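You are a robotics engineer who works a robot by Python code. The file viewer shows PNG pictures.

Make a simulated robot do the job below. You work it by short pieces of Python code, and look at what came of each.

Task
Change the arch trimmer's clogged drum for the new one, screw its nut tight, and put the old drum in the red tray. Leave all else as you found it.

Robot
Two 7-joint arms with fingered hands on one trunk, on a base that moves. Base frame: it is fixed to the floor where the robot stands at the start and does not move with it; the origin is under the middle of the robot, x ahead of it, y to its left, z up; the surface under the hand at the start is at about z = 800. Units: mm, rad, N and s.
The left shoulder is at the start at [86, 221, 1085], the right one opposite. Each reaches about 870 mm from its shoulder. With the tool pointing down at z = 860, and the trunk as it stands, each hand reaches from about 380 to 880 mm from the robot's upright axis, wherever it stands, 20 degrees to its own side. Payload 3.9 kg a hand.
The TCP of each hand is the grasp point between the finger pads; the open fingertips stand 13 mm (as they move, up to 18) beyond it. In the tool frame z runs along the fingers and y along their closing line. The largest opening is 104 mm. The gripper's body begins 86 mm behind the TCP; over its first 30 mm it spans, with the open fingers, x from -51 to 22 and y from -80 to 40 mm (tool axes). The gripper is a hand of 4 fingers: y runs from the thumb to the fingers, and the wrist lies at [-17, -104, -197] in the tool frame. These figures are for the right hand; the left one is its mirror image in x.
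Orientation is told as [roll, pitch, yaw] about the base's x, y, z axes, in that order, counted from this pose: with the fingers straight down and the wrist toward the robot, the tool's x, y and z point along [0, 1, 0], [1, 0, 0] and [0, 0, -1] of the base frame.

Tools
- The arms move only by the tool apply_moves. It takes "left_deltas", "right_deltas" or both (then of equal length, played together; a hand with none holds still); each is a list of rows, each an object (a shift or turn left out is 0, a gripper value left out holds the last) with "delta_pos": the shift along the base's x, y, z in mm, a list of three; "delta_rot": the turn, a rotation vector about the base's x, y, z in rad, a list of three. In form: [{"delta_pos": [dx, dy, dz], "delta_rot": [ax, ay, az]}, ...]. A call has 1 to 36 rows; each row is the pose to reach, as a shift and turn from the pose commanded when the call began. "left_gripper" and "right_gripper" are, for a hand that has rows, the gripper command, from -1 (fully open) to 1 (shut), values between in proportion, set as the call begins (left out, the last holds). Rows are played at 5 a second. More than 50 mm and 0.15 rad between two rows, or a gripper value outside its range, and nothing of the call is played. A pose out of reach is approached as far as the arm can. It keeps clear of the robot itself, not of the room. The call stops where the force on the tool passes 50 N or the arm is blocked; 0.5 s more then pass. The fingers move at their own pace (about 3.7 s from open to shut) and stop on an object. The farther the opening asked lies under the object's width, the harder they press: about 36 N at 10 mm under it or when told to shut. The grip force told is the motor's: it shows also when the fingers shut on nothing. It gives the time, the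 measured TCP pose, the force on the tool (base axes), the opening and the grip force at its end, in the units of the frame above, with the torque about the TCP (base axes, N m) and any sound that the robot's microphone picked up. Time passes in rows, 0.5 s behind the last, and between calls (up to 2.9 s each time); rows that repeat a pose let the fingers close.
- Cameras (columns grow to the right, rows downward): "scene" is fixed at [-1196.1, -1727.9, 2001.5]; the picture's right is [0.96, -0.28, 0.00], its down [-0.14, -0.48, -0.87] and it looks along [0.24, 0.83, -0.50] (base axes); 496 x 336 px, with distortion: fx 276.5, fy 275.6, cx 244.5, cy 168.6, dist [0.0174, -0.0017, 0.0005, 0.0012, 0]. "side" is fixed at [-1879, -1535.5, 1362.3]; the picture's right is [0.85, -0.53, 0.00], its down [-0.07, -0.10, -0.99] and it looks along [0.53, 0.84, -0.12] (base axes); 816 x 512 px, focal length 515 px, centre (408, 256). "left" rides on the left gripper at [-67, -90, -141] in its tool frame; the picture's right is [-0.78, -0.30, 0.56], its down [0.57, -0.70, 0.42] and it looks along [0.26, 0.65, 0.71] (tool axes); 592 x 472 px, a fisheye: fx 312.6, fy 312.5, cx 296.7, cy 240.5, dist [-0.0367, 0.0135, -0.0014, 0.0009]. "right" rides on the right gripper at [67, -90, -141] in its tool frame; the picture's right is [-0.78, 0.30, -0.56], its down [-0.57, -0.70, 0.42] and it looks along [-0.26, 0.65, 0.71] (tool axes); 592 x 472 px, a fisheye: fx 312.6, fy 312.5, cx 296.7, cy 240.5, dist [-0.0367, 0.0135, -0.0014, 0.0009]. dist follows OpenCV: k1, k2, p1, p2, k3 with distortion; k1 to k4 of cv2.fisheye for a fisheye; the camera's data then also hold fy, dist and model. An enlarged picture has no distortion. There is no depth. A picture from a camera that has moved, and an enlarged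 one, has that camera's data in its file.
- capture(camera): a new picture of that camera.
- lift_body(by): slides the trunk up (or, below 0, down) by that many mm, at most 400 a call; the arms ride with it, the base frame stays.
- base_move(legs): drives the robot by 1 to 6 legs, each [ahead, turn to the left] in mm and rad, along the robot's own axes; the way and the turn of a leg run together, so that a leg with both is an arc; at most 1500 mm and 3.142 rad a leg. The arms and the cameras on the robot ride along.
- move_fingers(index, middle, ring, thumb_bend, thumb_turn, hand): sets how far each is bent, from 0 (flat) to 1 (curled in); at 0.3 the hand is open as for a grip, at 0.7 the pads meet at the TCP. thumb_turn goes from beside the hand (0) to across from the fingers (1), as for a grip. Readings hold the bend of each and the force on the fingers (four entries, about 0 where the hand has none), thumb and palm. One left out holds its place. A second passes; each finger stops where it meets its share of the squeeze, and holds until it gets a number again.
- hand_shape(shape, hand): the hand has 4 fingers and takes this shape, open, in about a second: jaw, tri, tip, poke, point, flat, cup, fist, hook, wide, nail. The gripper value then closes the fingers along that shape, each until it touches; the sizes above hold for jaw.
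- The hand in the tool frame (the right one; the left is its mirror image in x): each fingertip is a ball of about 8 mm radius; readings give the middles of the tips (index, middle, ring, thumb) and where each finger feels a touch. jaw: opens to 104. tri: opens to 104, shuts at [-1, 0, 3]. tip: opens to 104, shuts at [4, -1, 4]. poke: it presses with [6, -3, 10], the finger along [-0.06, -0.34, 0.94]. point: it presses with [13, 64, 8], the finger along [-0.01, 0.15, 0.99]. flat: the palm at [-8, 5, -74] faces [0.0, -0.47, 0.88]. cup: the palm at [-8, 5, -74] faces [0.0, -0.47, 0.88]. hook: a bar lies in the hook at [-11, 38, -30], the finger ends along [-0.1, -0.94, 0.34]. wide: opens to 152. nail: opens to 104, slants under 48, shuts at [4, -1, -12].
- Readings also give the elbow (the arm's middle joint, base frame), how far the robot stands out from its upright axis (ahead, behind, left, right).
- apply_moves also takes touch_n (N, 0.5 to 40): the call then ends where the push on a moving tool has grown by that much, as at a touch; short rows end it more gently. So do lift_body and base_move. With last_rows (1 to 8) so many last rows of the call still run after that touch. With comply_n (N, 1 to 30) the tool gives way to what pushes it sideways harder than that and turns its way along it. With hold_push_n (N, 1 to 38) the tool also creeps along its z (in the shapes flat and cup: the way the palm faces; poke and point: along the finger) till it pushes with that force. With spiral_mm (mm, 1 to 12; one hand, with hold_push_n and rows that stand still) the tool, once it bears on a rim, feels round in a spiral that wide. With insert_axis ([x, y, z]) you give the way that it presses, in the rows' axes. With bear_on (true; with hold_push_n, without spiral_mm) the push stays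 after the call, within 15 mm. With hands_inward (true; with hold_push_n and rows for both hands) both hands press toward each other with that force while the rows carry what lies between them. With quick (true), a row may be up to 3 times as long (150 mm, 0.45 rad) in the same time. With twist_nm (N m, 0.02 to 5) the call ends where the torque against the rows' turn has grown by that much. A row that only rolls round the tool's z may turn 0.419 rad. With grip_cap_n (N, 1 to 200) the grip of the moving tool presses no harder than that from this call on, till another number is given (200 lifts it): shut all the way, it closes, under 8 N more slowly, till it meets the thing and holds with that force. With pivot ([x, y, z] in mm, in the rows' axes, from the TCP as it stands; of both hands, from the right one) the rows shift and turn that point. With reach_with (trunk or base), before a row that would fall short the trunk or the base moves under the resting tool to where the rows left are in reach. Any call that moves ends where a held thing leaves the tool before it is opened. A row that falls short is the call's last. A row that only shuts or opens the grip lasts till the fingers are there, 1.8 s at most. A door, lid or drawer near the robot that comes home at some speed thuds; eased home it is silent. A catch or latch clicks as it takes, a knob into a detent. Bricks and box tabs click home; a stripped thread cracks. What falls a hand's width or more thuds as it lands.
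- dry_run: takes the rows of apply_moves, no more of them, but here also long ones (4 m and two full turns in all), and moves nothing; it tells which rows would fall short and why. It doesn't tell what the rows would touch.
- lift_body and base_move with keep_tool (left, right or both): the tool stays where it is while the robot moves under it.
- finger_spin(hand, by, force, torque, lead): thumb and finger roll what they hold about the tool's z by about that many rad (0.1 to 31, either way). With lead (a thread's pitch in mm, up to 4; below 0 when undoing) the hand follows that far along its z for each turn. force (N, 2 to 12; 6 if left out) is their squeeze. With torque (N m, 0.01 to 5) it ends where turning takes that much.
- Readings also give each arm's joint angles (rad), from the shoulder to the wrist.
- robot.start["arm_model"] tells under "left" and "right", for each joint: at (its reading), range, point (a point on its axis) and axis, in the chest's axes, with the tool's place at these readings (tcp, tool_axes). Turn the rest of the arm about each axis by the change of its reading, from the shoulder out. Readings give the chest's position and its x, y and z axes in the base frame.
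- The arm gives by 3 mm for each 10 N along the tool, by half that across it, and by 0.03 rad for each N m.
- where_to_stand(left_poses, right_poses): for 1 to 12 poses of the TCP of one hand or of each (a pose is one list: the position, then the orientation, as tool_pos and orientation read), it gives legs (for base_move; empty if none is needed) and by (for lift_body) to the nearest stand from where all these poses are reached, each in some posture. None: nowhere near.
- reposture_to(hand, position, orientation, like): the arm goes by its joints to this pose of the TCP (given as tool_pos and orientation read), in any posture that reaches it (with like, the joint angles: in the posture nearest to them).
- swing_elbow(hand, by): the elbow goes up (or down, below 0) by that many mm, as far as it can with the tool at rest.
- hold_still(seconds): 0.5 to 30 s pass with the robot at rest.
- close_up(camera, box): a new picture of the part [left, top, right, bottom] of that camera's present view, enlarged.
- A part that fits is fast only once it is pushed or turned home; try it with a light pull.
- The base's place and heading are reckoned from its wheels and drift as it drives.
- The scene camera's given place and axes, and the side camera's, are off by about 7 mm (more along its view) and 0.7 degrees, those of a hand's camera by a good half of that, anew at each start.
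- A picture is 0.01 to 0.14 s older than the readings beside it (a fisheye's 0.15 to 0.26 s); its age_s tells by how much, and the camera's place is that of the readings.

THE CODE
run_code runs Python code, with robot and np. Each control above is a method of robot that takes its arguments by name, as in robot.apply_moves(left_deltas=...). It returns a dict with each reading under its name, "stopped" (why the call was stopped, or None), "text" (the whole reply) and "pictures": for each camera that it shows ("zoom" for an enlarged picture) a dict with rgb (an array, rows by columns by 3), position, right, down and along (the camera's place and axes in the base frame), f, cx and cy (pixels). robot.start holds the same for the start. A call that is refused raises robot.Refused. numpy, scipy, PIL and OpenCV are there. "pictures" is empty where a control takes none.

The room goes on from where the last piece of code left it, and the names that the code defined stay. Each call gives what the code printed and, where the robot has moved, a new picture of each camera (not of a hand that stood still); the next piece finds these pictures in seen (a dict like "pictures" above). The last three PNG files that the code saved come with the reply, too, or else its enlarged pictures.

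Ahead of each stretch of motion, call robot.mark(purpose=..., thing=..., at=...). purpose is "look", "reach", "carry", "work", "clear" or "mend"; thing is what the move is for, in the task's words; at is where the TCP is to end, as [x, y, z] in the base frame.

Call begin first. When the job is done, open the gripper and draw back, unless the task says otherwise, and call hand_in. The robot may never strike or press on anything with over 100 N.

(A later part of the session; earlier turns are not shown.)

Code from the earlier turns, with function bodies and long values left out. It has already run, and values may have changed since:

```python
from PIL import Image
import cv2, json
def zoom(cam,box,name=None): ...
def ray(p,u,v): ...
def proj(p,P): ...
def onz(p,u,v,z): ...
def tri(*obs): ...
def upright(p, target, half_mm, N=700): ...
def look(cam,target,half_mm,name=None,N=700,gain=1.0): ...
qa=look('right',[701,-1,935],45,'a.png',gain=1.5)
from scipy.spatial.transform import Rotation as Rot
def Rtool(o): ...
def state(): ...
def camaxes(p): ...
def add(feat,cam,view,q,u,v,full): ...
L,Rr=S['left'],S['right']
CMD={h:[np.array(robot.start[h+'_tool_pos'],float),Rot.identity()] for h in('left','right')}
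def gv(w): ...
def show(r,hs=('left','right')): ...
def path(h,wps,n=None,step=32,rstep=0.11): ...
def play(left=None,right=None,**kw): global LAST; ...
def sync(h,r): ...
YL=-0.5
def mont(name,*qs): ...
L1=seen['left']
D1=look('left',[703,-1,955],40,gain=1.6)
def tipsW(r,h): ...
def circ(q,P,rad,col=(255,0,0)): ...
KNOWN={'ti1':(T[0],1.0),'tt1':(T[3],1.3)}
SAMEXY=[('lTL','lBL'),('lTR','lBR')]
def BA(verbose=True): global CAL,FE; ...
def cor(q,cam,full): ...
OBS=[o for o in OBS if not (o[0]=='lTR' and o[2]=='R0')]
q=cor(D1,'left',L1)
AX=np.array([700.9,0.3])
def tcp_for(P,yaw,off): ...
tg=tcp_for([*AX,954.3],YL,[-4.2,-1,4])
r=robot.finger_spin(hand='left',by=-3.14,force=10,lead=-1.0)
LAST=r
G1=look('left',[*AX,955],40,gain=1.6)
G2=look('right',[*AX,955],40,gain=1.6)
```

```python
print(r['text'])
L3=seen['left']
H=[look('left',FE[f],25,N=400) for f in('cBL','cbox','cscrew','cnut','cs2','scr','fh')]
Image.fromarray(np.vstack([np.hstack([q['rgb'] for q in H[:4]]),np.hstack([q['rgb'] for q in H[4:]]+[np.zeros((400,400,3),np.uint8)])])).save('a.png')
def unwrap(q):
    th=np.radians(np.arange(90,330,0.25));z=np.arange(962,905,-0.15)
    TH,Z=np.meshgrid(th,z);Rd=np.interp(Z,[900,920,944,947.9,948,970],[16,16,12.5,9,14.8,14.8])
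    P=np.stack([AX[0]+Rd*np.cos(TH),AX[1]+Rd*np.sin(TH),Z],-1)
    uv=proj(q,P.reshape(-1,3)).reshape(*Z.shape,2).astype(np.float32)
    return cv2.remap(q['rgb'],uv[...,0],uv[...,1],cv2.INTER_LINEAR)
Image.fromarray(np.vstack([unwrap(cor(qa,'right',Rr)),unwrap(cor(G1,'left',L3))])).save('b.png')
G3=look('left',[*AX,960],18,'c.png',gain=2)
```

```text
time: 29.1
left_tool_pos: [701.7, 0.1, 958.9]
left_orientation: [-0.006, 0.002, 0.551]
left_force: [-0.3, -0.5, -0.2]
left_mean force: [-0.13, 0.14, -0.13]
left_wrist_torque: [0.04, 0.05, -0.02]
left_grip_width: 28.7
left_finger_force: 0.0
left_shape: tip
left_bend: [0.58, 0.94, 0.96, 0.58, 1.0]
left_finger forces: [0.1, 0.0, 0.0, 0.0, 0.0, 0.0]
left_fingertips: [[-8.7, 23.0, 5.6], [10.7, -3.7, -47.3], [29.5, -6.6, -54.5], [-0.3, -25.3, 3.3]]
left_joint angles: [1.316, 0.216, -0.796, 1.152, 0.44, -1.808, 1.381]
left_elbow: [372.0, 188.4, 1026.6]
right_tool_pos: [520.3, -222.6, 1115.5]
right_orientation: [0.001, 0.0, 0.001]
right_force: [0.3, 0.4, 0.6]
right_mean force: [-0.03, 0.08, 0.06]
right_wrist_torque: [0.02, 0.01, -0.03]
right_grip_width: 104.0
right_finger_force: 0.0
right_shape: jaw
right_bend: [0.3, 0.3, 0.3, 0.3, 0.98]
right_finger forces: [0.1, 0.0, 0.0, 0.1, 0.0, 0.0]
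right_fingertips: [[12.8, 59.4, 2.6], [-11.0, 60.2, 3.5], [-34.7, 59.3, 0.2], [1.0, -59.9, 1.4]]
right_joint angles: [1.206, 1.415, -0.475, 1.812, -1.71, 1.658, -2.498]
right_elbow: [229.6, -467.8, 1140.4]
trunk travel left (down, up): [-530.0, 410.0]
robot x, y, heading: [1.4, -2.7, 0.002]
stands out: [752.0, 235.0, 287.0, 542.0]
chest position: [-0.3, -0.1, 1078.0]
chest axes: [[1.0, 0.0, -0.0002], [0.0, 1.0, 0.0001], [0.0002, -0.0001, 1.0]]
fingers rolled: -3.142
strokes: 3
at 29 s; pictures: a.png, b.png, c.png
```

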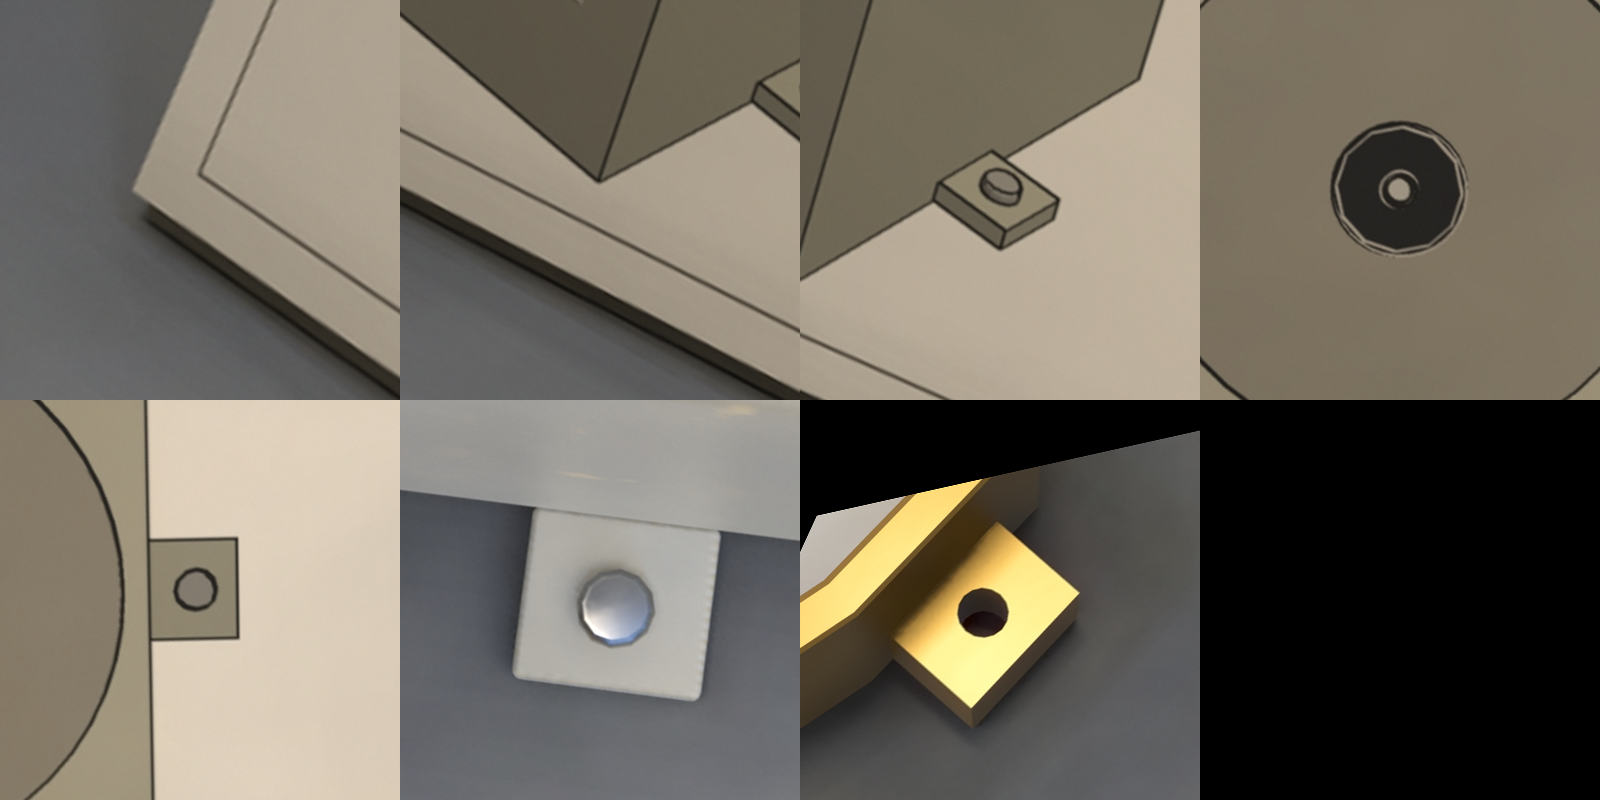

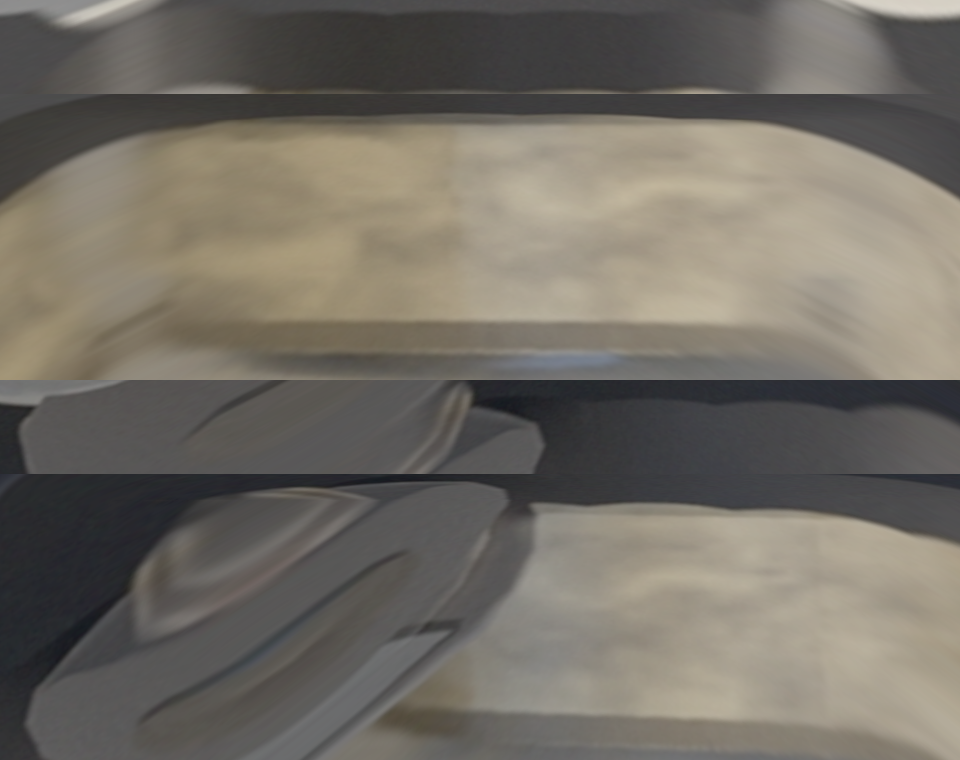

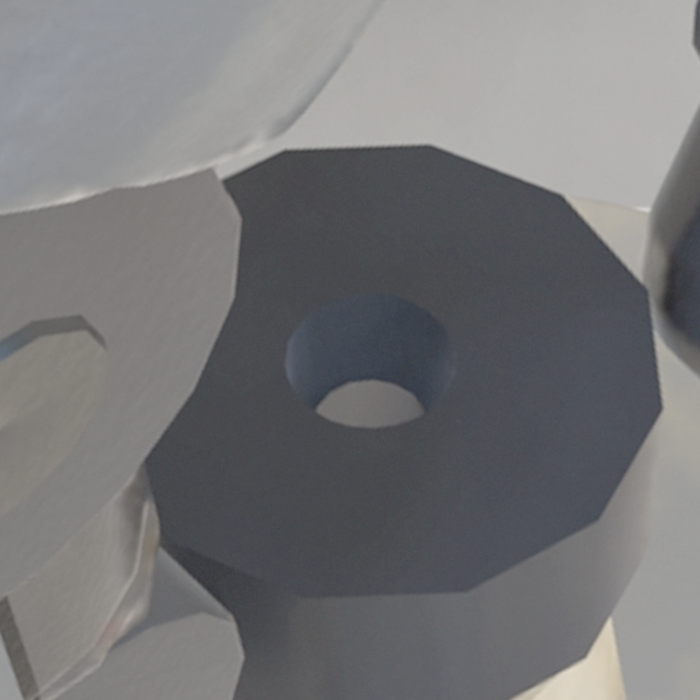

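```python
for f,q,uv in zip(('cBL','cbox','cscrew','cnut','cs2','scr','fh'),H,[(200,175),(199.5,182),(201.5,183),(198.5,189),(195.5,189),(216,207),(183,212.5)]): add(f,'left','L3',q,*uv,L3)
add('fc1','left','L3',H[6],279,193,L3);add('fc2','left','L3',H[6],171,308,L3)
add('nut2','left','L3',G3,371,360,L3);SAMEXY.append(('nut','nut2'));KNOWN['nut2']=(np.array([701,0,960.6]),100)
BA()
R=Rtool(LAST['left_orientation']);print('nut in tool',R.T@(FE['nut2']-LAST['left_tool_pos']))
```

```text
cost 6725.602560585888
{'left': array([ 2.51, -0.58,  1.47, -0.07, -2.19, 12.01]), 'right': array([-0.46, -0.05, -1.46, -0.93, -0.74, -3.15])} {'left': array([0.62, 0.6 , 0.82, 1.6 , 1.26, 1.52]), 'right': array([0.96, 0.8 , 1.06, 1.8 , 1.78, 1.82])}
{'L0': array([ 0.18, -0.37, -0.25,  1.49,  3.78, -3.94]), 'L1': array([ 1.01,  1.1 ,  1.18,  0.39, -0.96,  0.7 ]), 'L2': array([-0.39,  0.13, -0.02, -0.26, -0.73,  0.14]), 'L3': array([-0.76, -0.88, -0.89, -1.62, -2.17,  3.59]), 'R0': array([-0.01, -0.  , -0.02, -0.04, -0.03, -0.13])}
cBL [1039.59   94.7   811.28] [1.17 0.78 1.35]
cBR [ 882.07 -273.05  811.23] [0.95 0.98 1.35]
cbox [995.32 -13.95 816.48] [1.05 0.72 1.35]
cnut [ 940.93 -190.15  853.4 ] [1.03 0.82 1.31]
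cs2 [ 923.87 -229.    853.4 ] [1.01 0.89 1.31]
cscrew [995.36 -41.61 836.79] [1.06 0.73 1.32]
drum [782.31 186.79 834.11] [0.72 0.57 1.16]
fc1 [ 590.74 -109.82  835.73] [0.53 0.5  1.11]
fc2 [ 585.69 -113.85  782.38] [0.56 0.53 1.22]
fh [ 584.44 -117.8   810.79] [0.55 0.52 1.16]
lBL [646.21  76.08 835.22] [0.52 0.45 1.04]
lBR [607.08 -15.24 835.23] [0.5  0.47 1.05]
lTL [646.19  76.01 874.08] [0.52 0.45 1.02]
lTR [607.03 -15.25 874.06] [0.5  0.47 1.02]
nut [699.35  -1.41 960.22] [0.48 0.41 0.99]
nut2 [699.52  -1.48 962.08] [0.48 0.43 1.22]
scr [669.98 -74.33 806.37] [0.5  0.47 1.18]
ti1 [722.75 -25.13 990.97] [0.73 0.49 0.83]
tt1 [670.62  13.34 992.66] [0.74 0.58 0.99]
[('nut', 'R0', 0.91), ('drum', 'R0', 1.51), ('lBR', 'R0', 0.41), ('cBL', 'L0', 0.6), ('cBL', 'R0', 1.89), ('cbox', 'R0', 0.4), ('cscrew', 'L0', 0.36), ('cscrew', 'R0', 0.56), ('cnut', 'L0', 0.39), ('cnut', 'R0', 0.72), ('cBR', 'L0', 0.99), ('cBR', 'R0', 0.87), ('cs2', 'R0', 1.01), ('nut', 'L1', 0.31), ('drum', 'L1', 0.62), ('cnut', 'L1', 0.83), ('cs2', 'L1', 0.83), ('fc1', 'L1', 5.51), ('fc2', 'L1', 6.84), ('scr', 'L1', 0.44), ('ti1', 'L1', 0.86), ('tt1', 'L1', 0.91), ('fc1', 'R0', 9.64), ('fc2', 'R0', 10.94), ('ti1', 'R0', 0.67), ('tt1', 'R0', 0.8), ('cBL', 'L3', 0.89), ('cnut', 'L3', 0.86), ('cs2', 'L3', 0.84), ('scr', 'L3', 0.32), ('fc1', 'L3', 4.81), ('fc2', 'L3', 6.49), ('nut2', 'L3', 3.08)]
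nut in tool [-0.22 -2.69 -3.18]
at 29 s; pictures: none, as the robot has not moved
```

```python
OBS=[o for o in OBS if not (o[0] in('fc1','fc2') and o[2]=='L3')]
add('fc2','left','L3',H[6],279,193,L3);add('fc1','left','L3',H[6],171,308,L3)
BA()
R=Rtool(LAST['left_orientation']);print('nut in tool',R.T@(FE['nut2']-LAST['left_tool_pos']))
```

```text
cost 15.726500552427714
{'left': array([-2.28,  0.37,  2.63, -2.17,  8.99,  3.98]), 'right': array([ 3.82,  0.64, -2.53,  0.35, -6.68, -4.11])} {'left': array([0.62, 0.61, 0.82, 1.61, 1.26, 1.55]), 'right': array([0.98, 0.81, 1.06, 1.81, 1.8 , 1.84])}
{'L0': array([-0.03, -0.08, -0.02,  0.48,  0.37, -0.58]), 'L1': array([ 0.27,  0.23,  0.18, -0.58, -0.17,  0.71]), 'L2': array([-0.06, -0.08,  0.02,  0.17, -0.11,  0.02]), 'L3': array([-0.21, -0.06, -0.14, -0.15,  0.27,  0.01]), 'R0': array([ 0.06,  0.01, -0.04,  0.01, -0.27, -0.16])}
cBL [1040.91   97.    808.94] [1.17 0.79 1.35]
cBR [ 885.51 -274.39  808.94] [0.95 0.98 1.36]
cbox [998.14 -12.14 813.98] [1.06 0.73 1.35]
cnut [ 945.78 -190.41  850.95] [1.03 0.84 1.31]
cs2 [ 929.06 -230.15  850.95] [1.01 0.9  1.31]
cscrew [998.4  -39.8  834.63] [1.06 0.74 1.32]
drum [782.88 189.38 832.02] [0.73 0.57 1.15]
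fc1 [ 596.51 -117.78  810.29] [0.54 0.52 1.16]
fc2 [ 579.52 -106.93  809.85] [0.55 0.51 1.16]
fh [ 584.19 -118.39  810.61] [0.55 0.52 1.16]
lBL [647.01  77.98 833.2 ] [0.52 0.45 1.04]
lBR [607.93 -14.58 833.21] [0.5  0.47 1.04]
lTL [647.03  77.94 872.53] [0.52 0.45 1.01]
lTR [607.95 -14.55 872.52] [0.5  0.47 1.02]
nut [701.91   0.57 959.23] [0.48 0.42 0.99]
nut2 [701.89   0.57 959.7 ] [0.48 0.43 1.23]
scr [670.   -74.38 806.06] [0.5  0.47 1.18]
ti1 [725.23 -23.89 990.77] [0.72 0.5  0.83]
tt1 [673.21  15.21 991.88] [0.72 0.58 0.99]
[('cbox', 'R0', 0.33), ('nut2', 'L3', 0.36)]
nut in tool [ 0.3   0.41 -0.8 ]
at 29 s; pictures: none, as the robot has not moved
```

```python
import time
AX=np.array([701.9,0.55]);OFF=np.array([-4.5,-1.1,4.4])
sync('left',LAST)
def yaw_of(h): return CMD[h][1].as_euler('xyz')[2]
def row_to(h,P,yaw):
    return dict(delta_pos=(np.array(P)-CMD[h][0]).tolist(),delta_rot=(Rot.from_euler('z',yaw)*CMD[h][1].inv()).as_rotvec().tolist())
def turn_rows(h,y1,C1,n,pre=0,post=0,off=None):
    off=OFF if off is None else off
    y0=yaw_of(h);C0=CMD[h][0]+Rtool([0,0,y0])@off
    rows=[dict(delta_pos=[0,0,0],delta_rot=[0,0,0])]*pre
    for i in range(1,n+1):
        t=i/n;e=0.55*t+0.45*(3*t*t-2*t**3);y=y0+(y1-y0)*e
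        rows.append(row_to(h,tcp_for(C0+(np.array(C1)-C0)*e,y,off),y))
    return rows+[rows[-1]]*post
def brief(r,h='left'):
    T=tipsW(r,h);ft=np.array(r[h+'_fingertips'])
    snd=[l for l in r['text'].split('\n') if 'sound' in l or 'heard' in l]
    print(r['time'],r['stopped'],'tcp',r[h+'_tool_pos'],r[h+'_orientation'],'mid',(T[0]+T[3])/2,'w',r[h+'_grip_width'],'gf',r[h+'_finger_force'],'F',r.get(h+'_mean force',r[h+'_force']),'Tz',r[h+'_wrist_torque'][2],snd)
YA,YB=-1.25,0.845
zc=953.7
rows=turn_rows('left',YA,[*AX,zc],8,pre=1)
print(robot.dry_run(left_deltas=rows+[row_to('left',tcp_for([*AX,zc+10],YB,OFF),YB)])['text'])
t0=time.time()
robot.mark(purpose='work',thing='nut',at=[702,3,970])
r=play(left=rows,left_gripper=gv(37));brief(r);print(r['left_joint angles'],r['left_elbow'],CMD['left'][0])
zc+=1.25/3
r=play(left=turn_rows('left',YB,[*AX,zc+1.2],9,pre=3,post=2),left_gripper=gv(16),grip_cap_n=10);brief(r);print(r['left_joint angles'],r['left_elbow'],CMD['left'][0])
print(time.time()-t0);show(r,['left'])
G1=look('left',[*AX,955],40,'a.png',gain=1.6)
```

```text
every row is in reach
left fingertips at the last pose, as now bent (base frame): [[721.0, 15.0, 963.0], [688.0, 8.0, 1015.0], [672.0, 19.0, 1023.0], [682.0, -15.0, 965.0]]
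32.2 None tcp [706.5, 1.0, 958.5] [-0.002, 0.001, -1.25] mid [702.03   0.31 954.41] w 32.9 gf 0.0 F [0.0, -0.4, -0.4] Tz -0.05 []
[1.337, 0.374, -0.569, 0.983, 1.339, -1.436, -0.553] [378.7, 237.8, 1048.8] [706.52   0.93 958.1 ]
35.8 None tcp [698.5, 5.7, 956.9] [-0.004, -0.007, 0.845] mid [698.61   2.1  952.49] w 21.2 gf 9.6 F [-3.88, 3.43, -2.3] Tz 0.0 []
[1.426, 0.19, -0.916, 1.011, 0.557, -1.904, 1.663] [374.5, 173.5, 1054.4] [699.26   4.36 959.72]
11.360107183456421
t 35.8 stopped None
left
  tool_pos=[698.5, 5.7, 956.9]
  orientation=[-0.004, -0.007, 0.845]
  force=[-3.4, 3.2, -3.7]
  wrist_torque=[0.05, 0.02, 0.0]
  grip_width=21.2
  finger_force=9.6
  fingertips=[[-6.9, 16.9, 5.6], [11.5, -3.1, -57.7], [29.6, -4.2, -63.7], [2.0, -22.2, 3.2]]
  finger forces=[9.1, 0.0, 0.0, 0.1, 10.6, 0.0]
  joint angles=[1.426, 0.19, -0.916, 1.011, 0.557, -1.904, 1.663]
  elbow=[374.5, 173.5, 1054.4]
> left_mean force: [-3.88, 3.43, -2.3]
> left_touch: [[-8.0, 11.8, 4.4], -, -, [-0.3, -17.5, 3.0]]
> right_mean force: [-0.31, -0.1, -0.26]
> left joints allow a turn about the tool's z of: [2.443, -0.349]
at 36 s; pictures: scene, left, side, a.png
```

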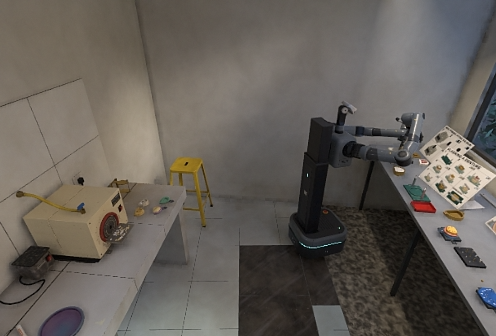

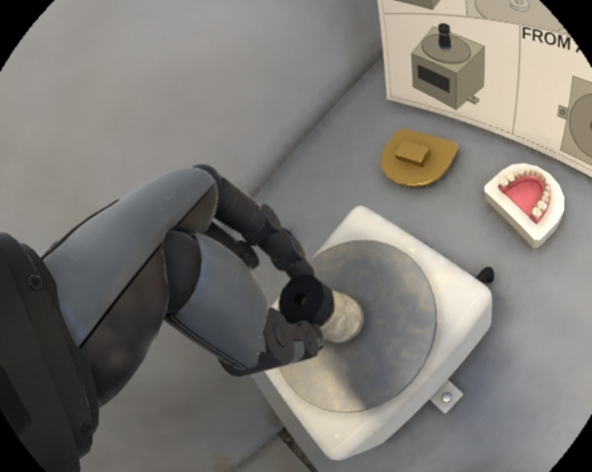

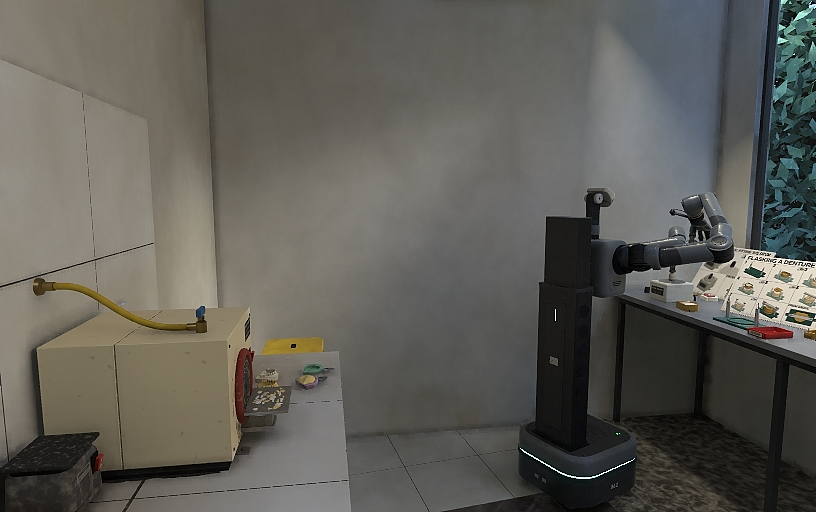

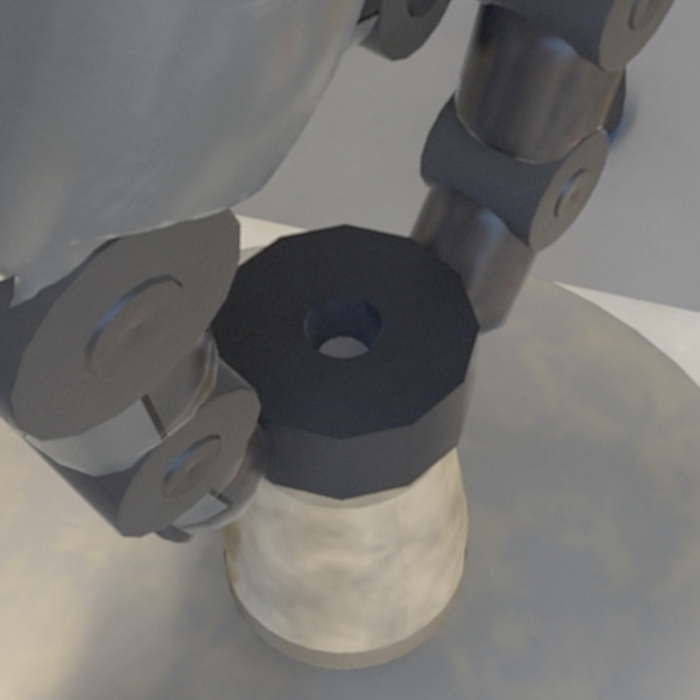

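```python
L4=seen['left']
G4=look('left',[*AX,960],18,gain=2);mont('a.png',G3,G4)
print(LAST['chest position'],G3['along'],G4['along'])
```

```text
[0.3, 0.4, 1076.2] [ 0.22  0.59 -0.78] [ 0.07  0.62 -0.78]
at 36 s; pictures: a.png
```

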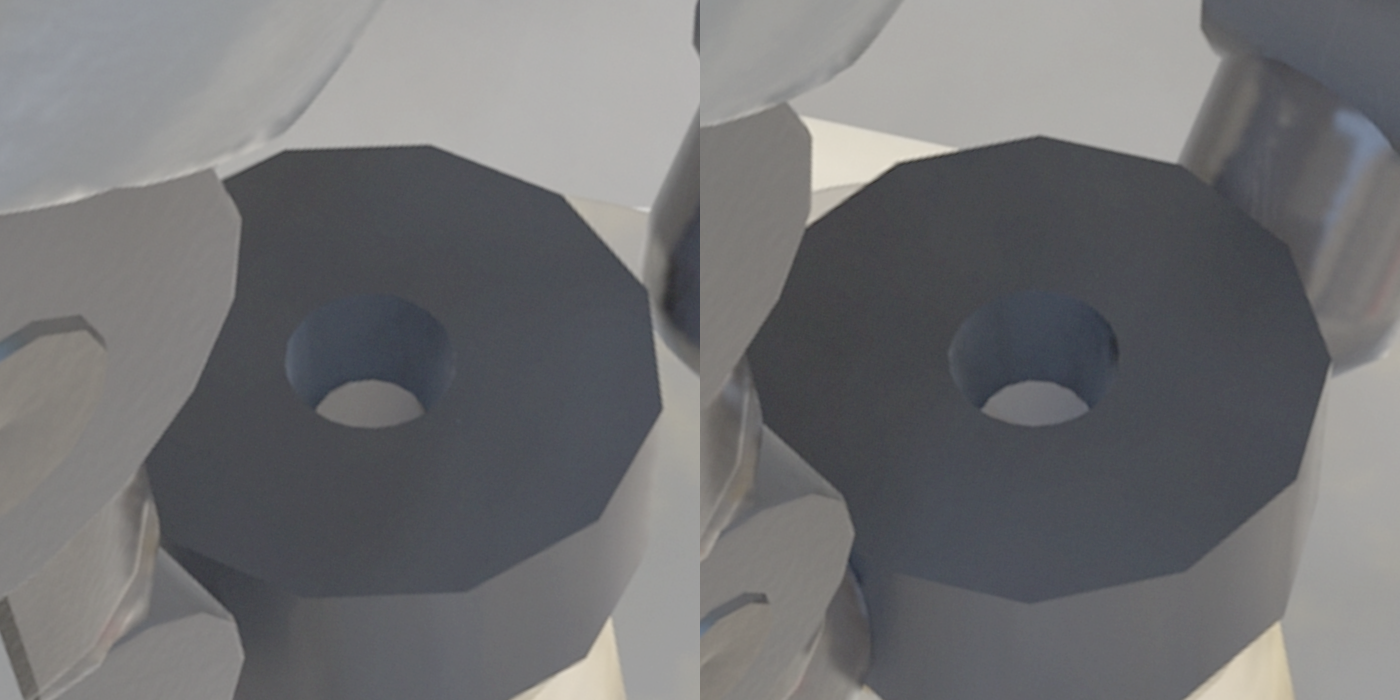

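```python
OFF=np.array([-3.6,-1.6,4.2])
def nut_top_right(zguess):
    q=look('right',[*AX,zguess],20,N=400,gain=1.8);return q
PIT=1.25
def undo_stroke():
    global zc
    r=play(left=turn_rows('left',YA,[*AX,zc],8,pre=2),left_gripper=gv(38));brief(r)
    if r['stopped']: return r,None
    q=nut_top_right(962)
    zc+=PIT/3
    r=play(left=turn_rows('left',YB,[*AX,zc+1.2],9,pre=3,post=2),left_gripper=gv(16),grip_cap_n=10);brief(r)
    print('    ',r['left_fingertips'][0],r['left_fingertips'][3],r.get('left_touch'),CMD['left'][0])
    return r,q
Q=[]
for i in range(3):
    r,q=undo_stroke();Q.append(q)
    if r['stopped'] or r['left_mean force'][2]>-1: break
mont('a.png',*Q)
```

```text
40.1 None tcp [704.6, -1.7, 957.8] [0.0, -0.003, -1.251] mid [700.27  -1.67 953.9 ] w 36.9 gf 0.1 F [0.3, -0.6, 0.2] Tz 0.0 []
43.9 None tcp [699.4, 4.4, 957.9] [-0.006, -0.004, 0.848] mid [700.67   0.37 954.91] w 22.3 gf 10.1 F [-3.84, 1.37, -0.11] Tz -0.04 []
     [-7.8, 16.8, 3.3] [0.6, -21.2, 2.7] [[-7.9, 11.5, 2.9], None, None, [1.5, -14.5, 2.8]] [700.27   4.14 959.93]
at 44 s; pictures: scene, side, a.png
```

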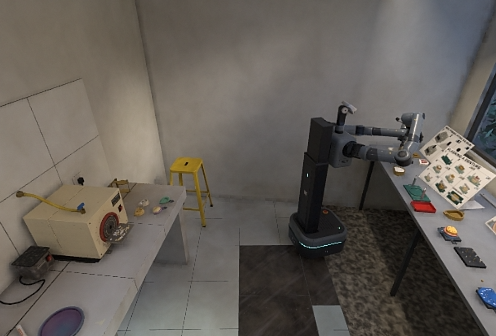

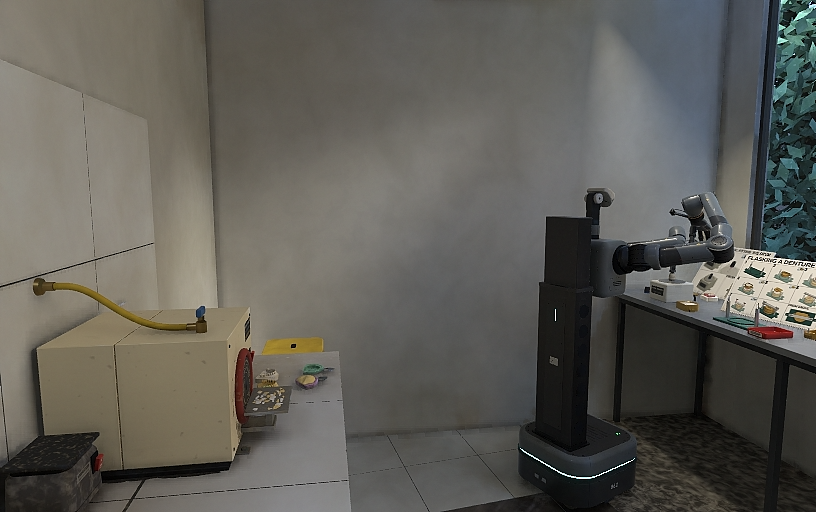

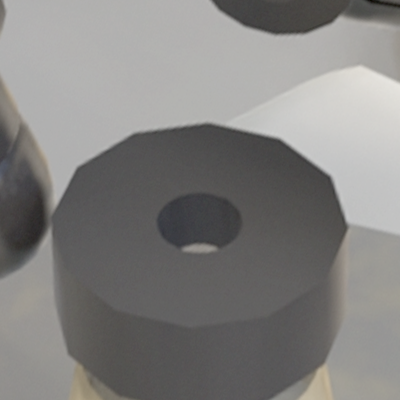

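```python
def z_on_axis(q,u,v,cam='right',full=None):
    o,d=ray(cor(q,cam,full or Rr),u,v);t=((AX-o[:2])@d[:2])/(d[:2]@d[:2]);return o+t*d
print(z_on_axis(qa,355,204),z_on_axis(Q[0],199.5,223))
def undo_stroke(pull=1.2,post=0):
    global zc
    r=play(left=turn_rows('left',YA,[*AX,zc],8,pre=2),left_gripper=gv(38));brief(r)
    if r['stopped']: return r,None
    CMD['left'][0]=CMD['left'][0]+0.35*(np.array(r['left_tool_pos'])-CMD['left'][0])
    q=nut_top_right(962)
    zc+=PIT/3
    r=play(left=turn_rows('left',YB,[*AX,zc+pull],9,pre=3,post=post),left_gripper=gv(16),grip_cap_n=8);brief(r)
    print('    ',r['left_fingertips'][0],r['left_fingertips'][3],r.get('left_touch'),CMD['left'][0])
    return r,q
Q=[]
for i in range(4):
    r,q=undo_stroke();Q.append(q)
    if r['stopped']: break
mont('a.png',*Q)
G1=look('left',[*AX,955],40,'b.png',gain=1.6)
```

```text
[702.03   0.33 959.23] [701.22   1.71 958.66]
47.9 None tcp [704.6, -0.3, 958.4] [-0.001, -0.005, -1.253] mid [700.32  -0.57 954.95] w 38.9 gf 0.2 F [0.0, -0.8, -0.4] Tz 0.01 []
51.2 None tcp [699.4, 4.4, 959.5] [-0.005, -0.002, 0.844] mid [700.27   0.69 956.56] w 26.1 gf 7.9 F [-4.1, 1.0, -2.3] Tz -0.04 []
     [-8.0, 16.5, 2.4] [1.8, -20.9, 3.5] [[-5.8, 11.6, 3.4], None, None, [-1.1, -15.6, 2.3]] [700.27   4.14 960.35]
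55.4 None tcp [705.7, -1.2, 959.1] [-0.001, -0.005, -1.254] mid [700.68  -0.97 955.45] w 37.1 gf 0.0 F [-0.3, -0.4, -0.9] Tz -0.01 []
58.9 None tcp [699.7, 5.6, 959.0] [-0.005, -0.005, 0.84] mid [699.14   1.5  955.29] w 23.4 gf 7.9 F [-4.0, 0.8, -0.1] Tz -0.08 []
     [-7.9, 15.7, 4.4] [3.3, -22.6, 3.0] [[-8.0, 9.7, 4.4], None, None, [2.3, -16.5, 3.0]] [700.27   4.14 960.77]
62.6 None tcp [706.6, -1.1, 960.3] [-0.004, -0.003, -1.256] mid [702.05  -1.54 956.46] w 37.9 gf 0.1 F [-0.2, -1.3, 0.1] Tz 0.0 []
66.1 None tcp [699.5, 6.2, 959.1] [-0.004, 0.0, 0.847] mid [699.55   1.55 955.41] w 22.5 gf 8.3 F [-4.0, 0.9, -0.6] Tz -0.08 []
     [-8.1, 15.9, 4.7] [1.9, -22.8, 2.7] [[-6.0, 11.6, 4.1], None, None, [-1.2, -16.7, 3.0]] [700.27   4.14 961.18]
69.5 None tcp [705.1, -0.5, 959.6] [-0.006, -0.005, -1.25] mid [700.48  -0.79 955.82] w 37.4 gf 0.2 F [-0.4, 0.0, 0.2] Tz 0.01 []
73.0 None tcp [698.8, 4.1, 960.5] [-0.009, -0.001, 0.845] mid [699.27   0.75 957.32] w 24.7 gf 8.0 F [-6.2, 1.6, -0.3] Tz -0.04 []
     [-7.5, 17.5, 3.6] [2.4, -21.9, 2.8] [[-8.3, 11.7, 3.3], None, None, [1.1, -15.7, 2.1]] [700.27   4.14 961.6 ]
at 73 s; pictures: scene, side, a.png, b.png
```

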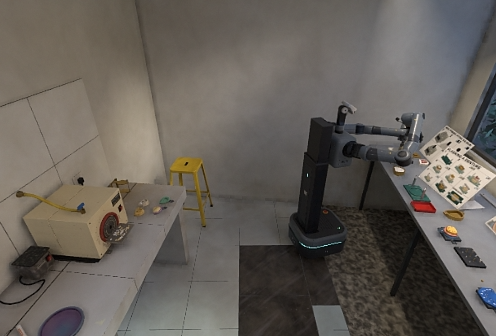

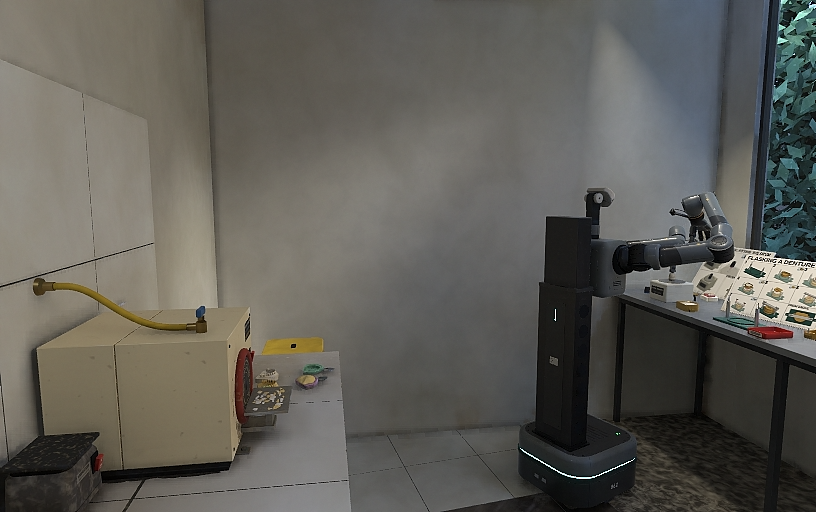

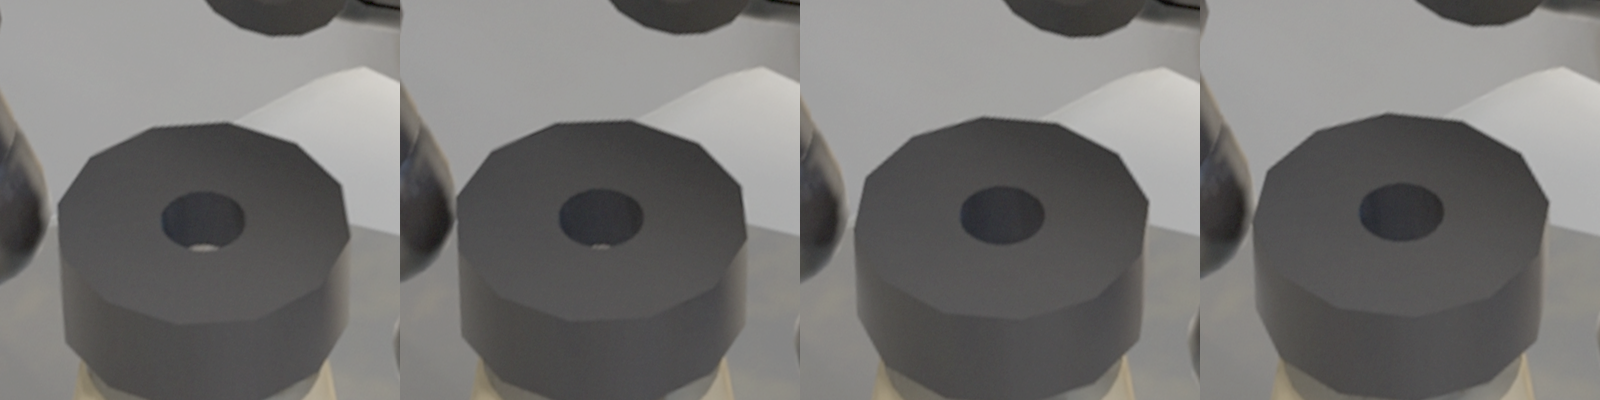

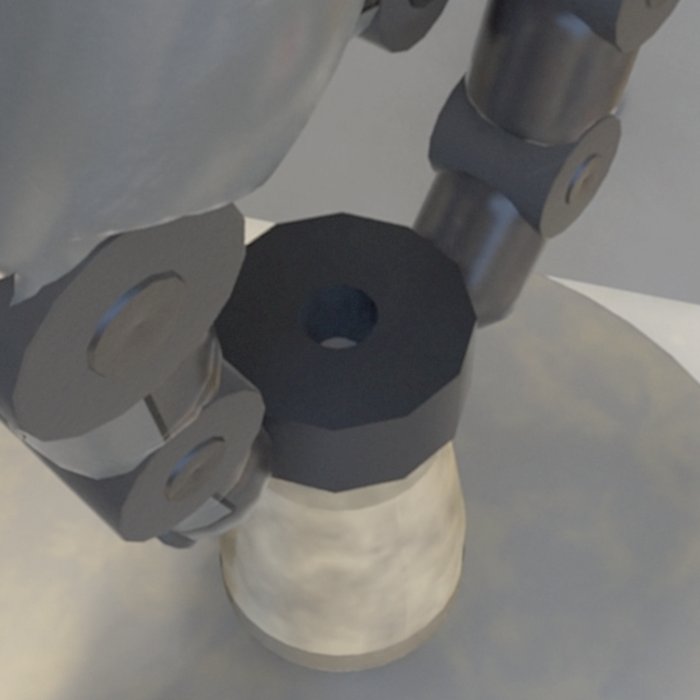

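```python
AX=np.array([701.2,0.4]);NS=6
Minv=np.array([[1.5,-0.866],[0.866,1.5]])/3
def undo_stroke(pull=4.0):
    global zc,AX,NS
    rows=turn_rows('left',YA,[*AX,zc],8,pre=2)
    r=play(left=rows,left_gripper=gv(38));brief(r)
    if r['stopped']: return r,None
    q=look('right',[701.9,0.55,962],20,N=400,gain=1.8)
    zc+=PIT/3;NS+=1
    keep=None
    rows=turn_rows('left',YB,[*AX,zc+pull],9,pre=3,post=1)
    want=[CMD['left'][0]+rows[-1]['delta_pos'],Rot.from_euler('z',YB)]
    r=play(left=rows,left_gripper=gv(16),grip_cap_n=8);brief(r)
    if not r['stopped']: CMD['left']=want
    F=np.array(r.get('left_mean force',r['left_force']))
    if F[2]<-1.5: AX=AX+0.5*(Minv@F[:2])/3
    print('    ',NS,r['left_fingertips'][0],r['left_fingertips'][3],r.get('left_touch'),CMD['left'][0],AX)
    return r,q
def batch(n):
    Q=[]
    for i in range(n):
        r,q=undo_stroke();Q.append(q)
        if r['stopped'] or r.get('left_mean force',r['left_force'])[2]>-1.5 or r['left_force'][2]>-1.2: break
    mont('a.png',*[q for q in Q if q][-4:])
    return look('left',[*AX,960],40,'b.png',gain=1.6)
G1=batch(5)
```

```text
76.7 None tcp [705.4, -1.6, 959.8] [-0.003, -0.004, -1.256] mid [700.84  -1.84 956.76] w 37.6 gf 0.0 F [-0.1, 0.2, 0.0] Tz 0.0 []
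80.2 None tcp [698.7, 5.1, 961.9] [-0.006, -0.009, 0.85] mid [698.48   0.27 958.48] w 22.7 gf 8.1 F [-5.8, 0.5, -7.0] Tz -0.03 []
     7 [-8.1, 15.9, 4.3] [2.1, -23.5, 2.5] [[-5.7, 10.8, 4.2], None, None, [-0.4, -16.9, 3.1]] [699.57   3.99 964.82] [700.69   0.16]
84.5 None tcp [704.2, -0.6, 959.9] [-0.001, -0.006, -1.255] mid [700.06  -1.14 955.95] w 36.9 gf 0.0 F [-0.7, 0.8, 0.2] Tz 0.04 []
88.0 None tcp [698.4, 5.7, 963.7] [-0.005, -0.009, 0.845] mid [699.24   2.18 960.65] w 25.5 gf 8.3 F [-5.6, 0.6, -5.5] Tz -0.06 []
     8 [-7.6, 17.1, 3.2] [1.7, -21.3, 2.9] [[-6.3, 11.4, 2.8], None, None, [1.3, -16.4, 3.3]] [699.06   3.75 965.23] [700.2   -0.06]
92.1 None tcp [702.6, 0.4, 960.1] [-0.003, -0.005, -1.251] mid [697.99  -0.04 956.26] w 37.2 gf 0.1 F [0.9, 0.3, 0.2] Tz 0.01 []
95.3 None tcp [699.1, 4.1, 960.5] [0.0, 0.005, 0.846] mid [700.24  -0.2  957.56] w 22.8 gf 7.4 F [-3.2, -2.3, -5.8] Tz -0.03 []
     9 [-8.3, 16.8, 3.6] [0.9, -21.7, 2.3] [[-6.7, 12.0, 3.9], None, None, [-2.6, -15.4, 2.7]] [698.57   3.53 965.65] [700.04  -0.4 ]
99.5 None tcp [702.7, -1.4, 960.9] [-0.004, 0.0, -1.252] mid [697.97  -1.17 956.92] w 38.0 gf 0.1 F [-0.2, 0.1, 0.1] Tz -0.02 []
102.7 None tcp [698.1, 4.2, 962.2] [-0.002, 0.001, 0.849] mid [699.47   0.52 958.76] w 23.8 gf 7.8 F [-0.4, -0.8, -6.8] Tz -0.03 []
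     10 [-8.1, 16.9, 4.4] [1.2, -20.6, 2.5] [[-7.9, 11.3, 4.3], None, None, [-0.5, -15.0, 3.1]] [698.41   3.18 966.07] [700.05  -0.49]
107.6 None tcp [702.6, -1.1, 961.6] [-0.005, -0.004, -1.253] mid [697.95  -1.75 958.52] w 40.0 gf 0.0 F [0.2, 0.4, -0.1] Tz 0.02 []
111.1 None tcp [698.0, 3.1, 964.6] [0.001, -0.005, 0.849] mid [699.58  -0.4  960.59] w 22.6 gf 8.1 F [-0.6, -1.6, -4.9] Tz -0.04 []
     11 [-8.0, 18.1, 4.5] [1.0, -21.3, 3.5] [[-6.4, 13.2, 4.0], None, None, [-1.0, -15.5, 3.0]] [698.42   3.1  966.48] [700.07  -0.65]
at 111 s; pictures: scene, left, side, a.png, b.png
```

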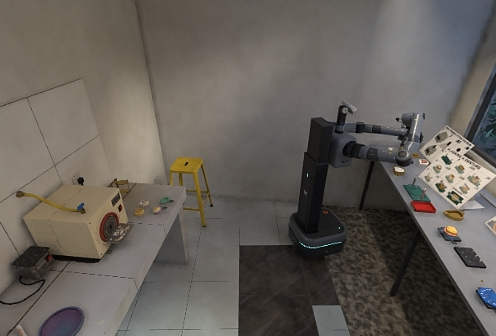

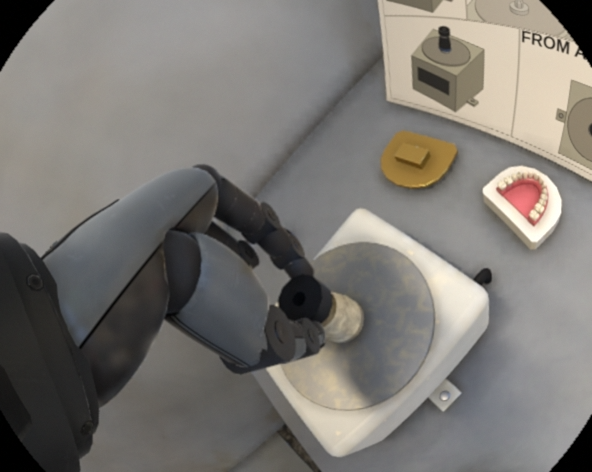

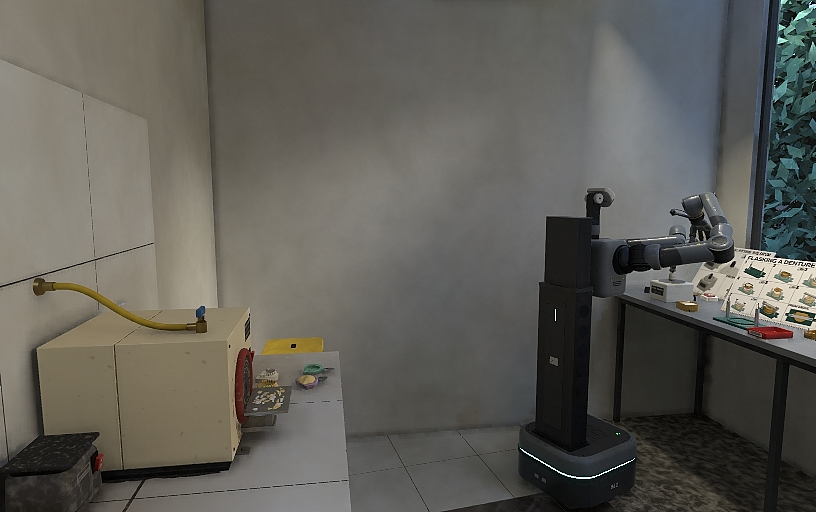

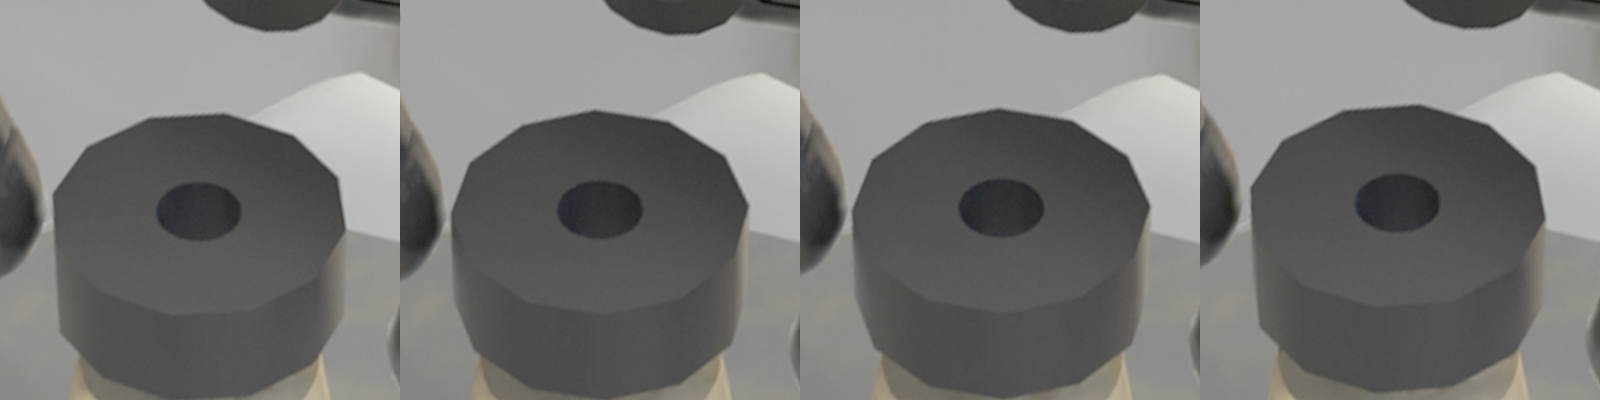

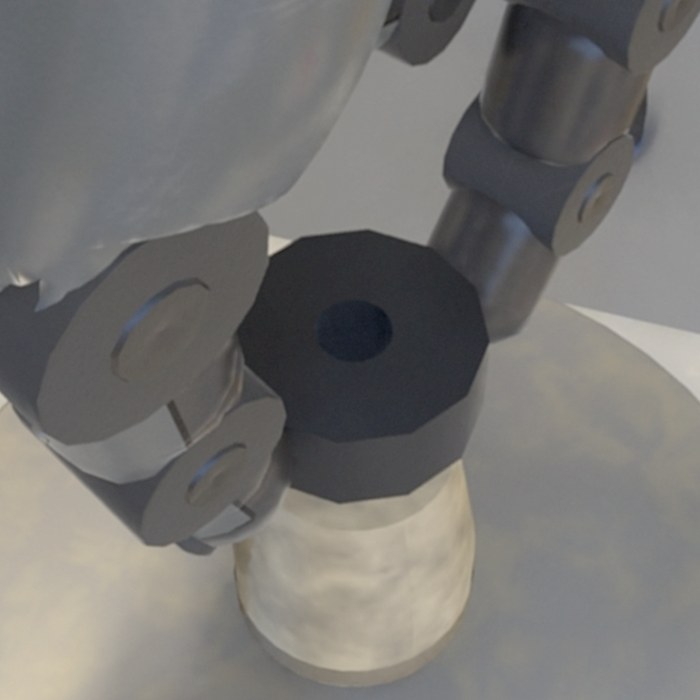

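```python
undo_stroke.__defaults__=(3.5,)
zc-=0.4
G1=batch(8)
```

```text
115.6 None tcp [705.0, -0.1, 962.1] [-0.002, -0.005, -1.25] mid [700.32  -0.78 958.81] w 37.5 gf 0.0 F [0.1, -1.6, 0.4] Tz 0.03 []
119.1 None tcp [698.5, 3.6, 965.6] [0.001, -0.002, 0.847] mid [700.35  -0.57 962.39] w 24.1 gf 7.9 F [-0.4, 0.0, 0.1] Tz 0.0 []
     12 [-8.5, 18.4, 3.6] [0.2, -22.2, 2.8] [[-8.0, 12.6, 3.7], None, None, [0.1, -15.1, 3.1]] [698.44   2.94 966.  ] [700.07  -0.65]
at 119 s; pictures: scene, side, a.png, b.png
```

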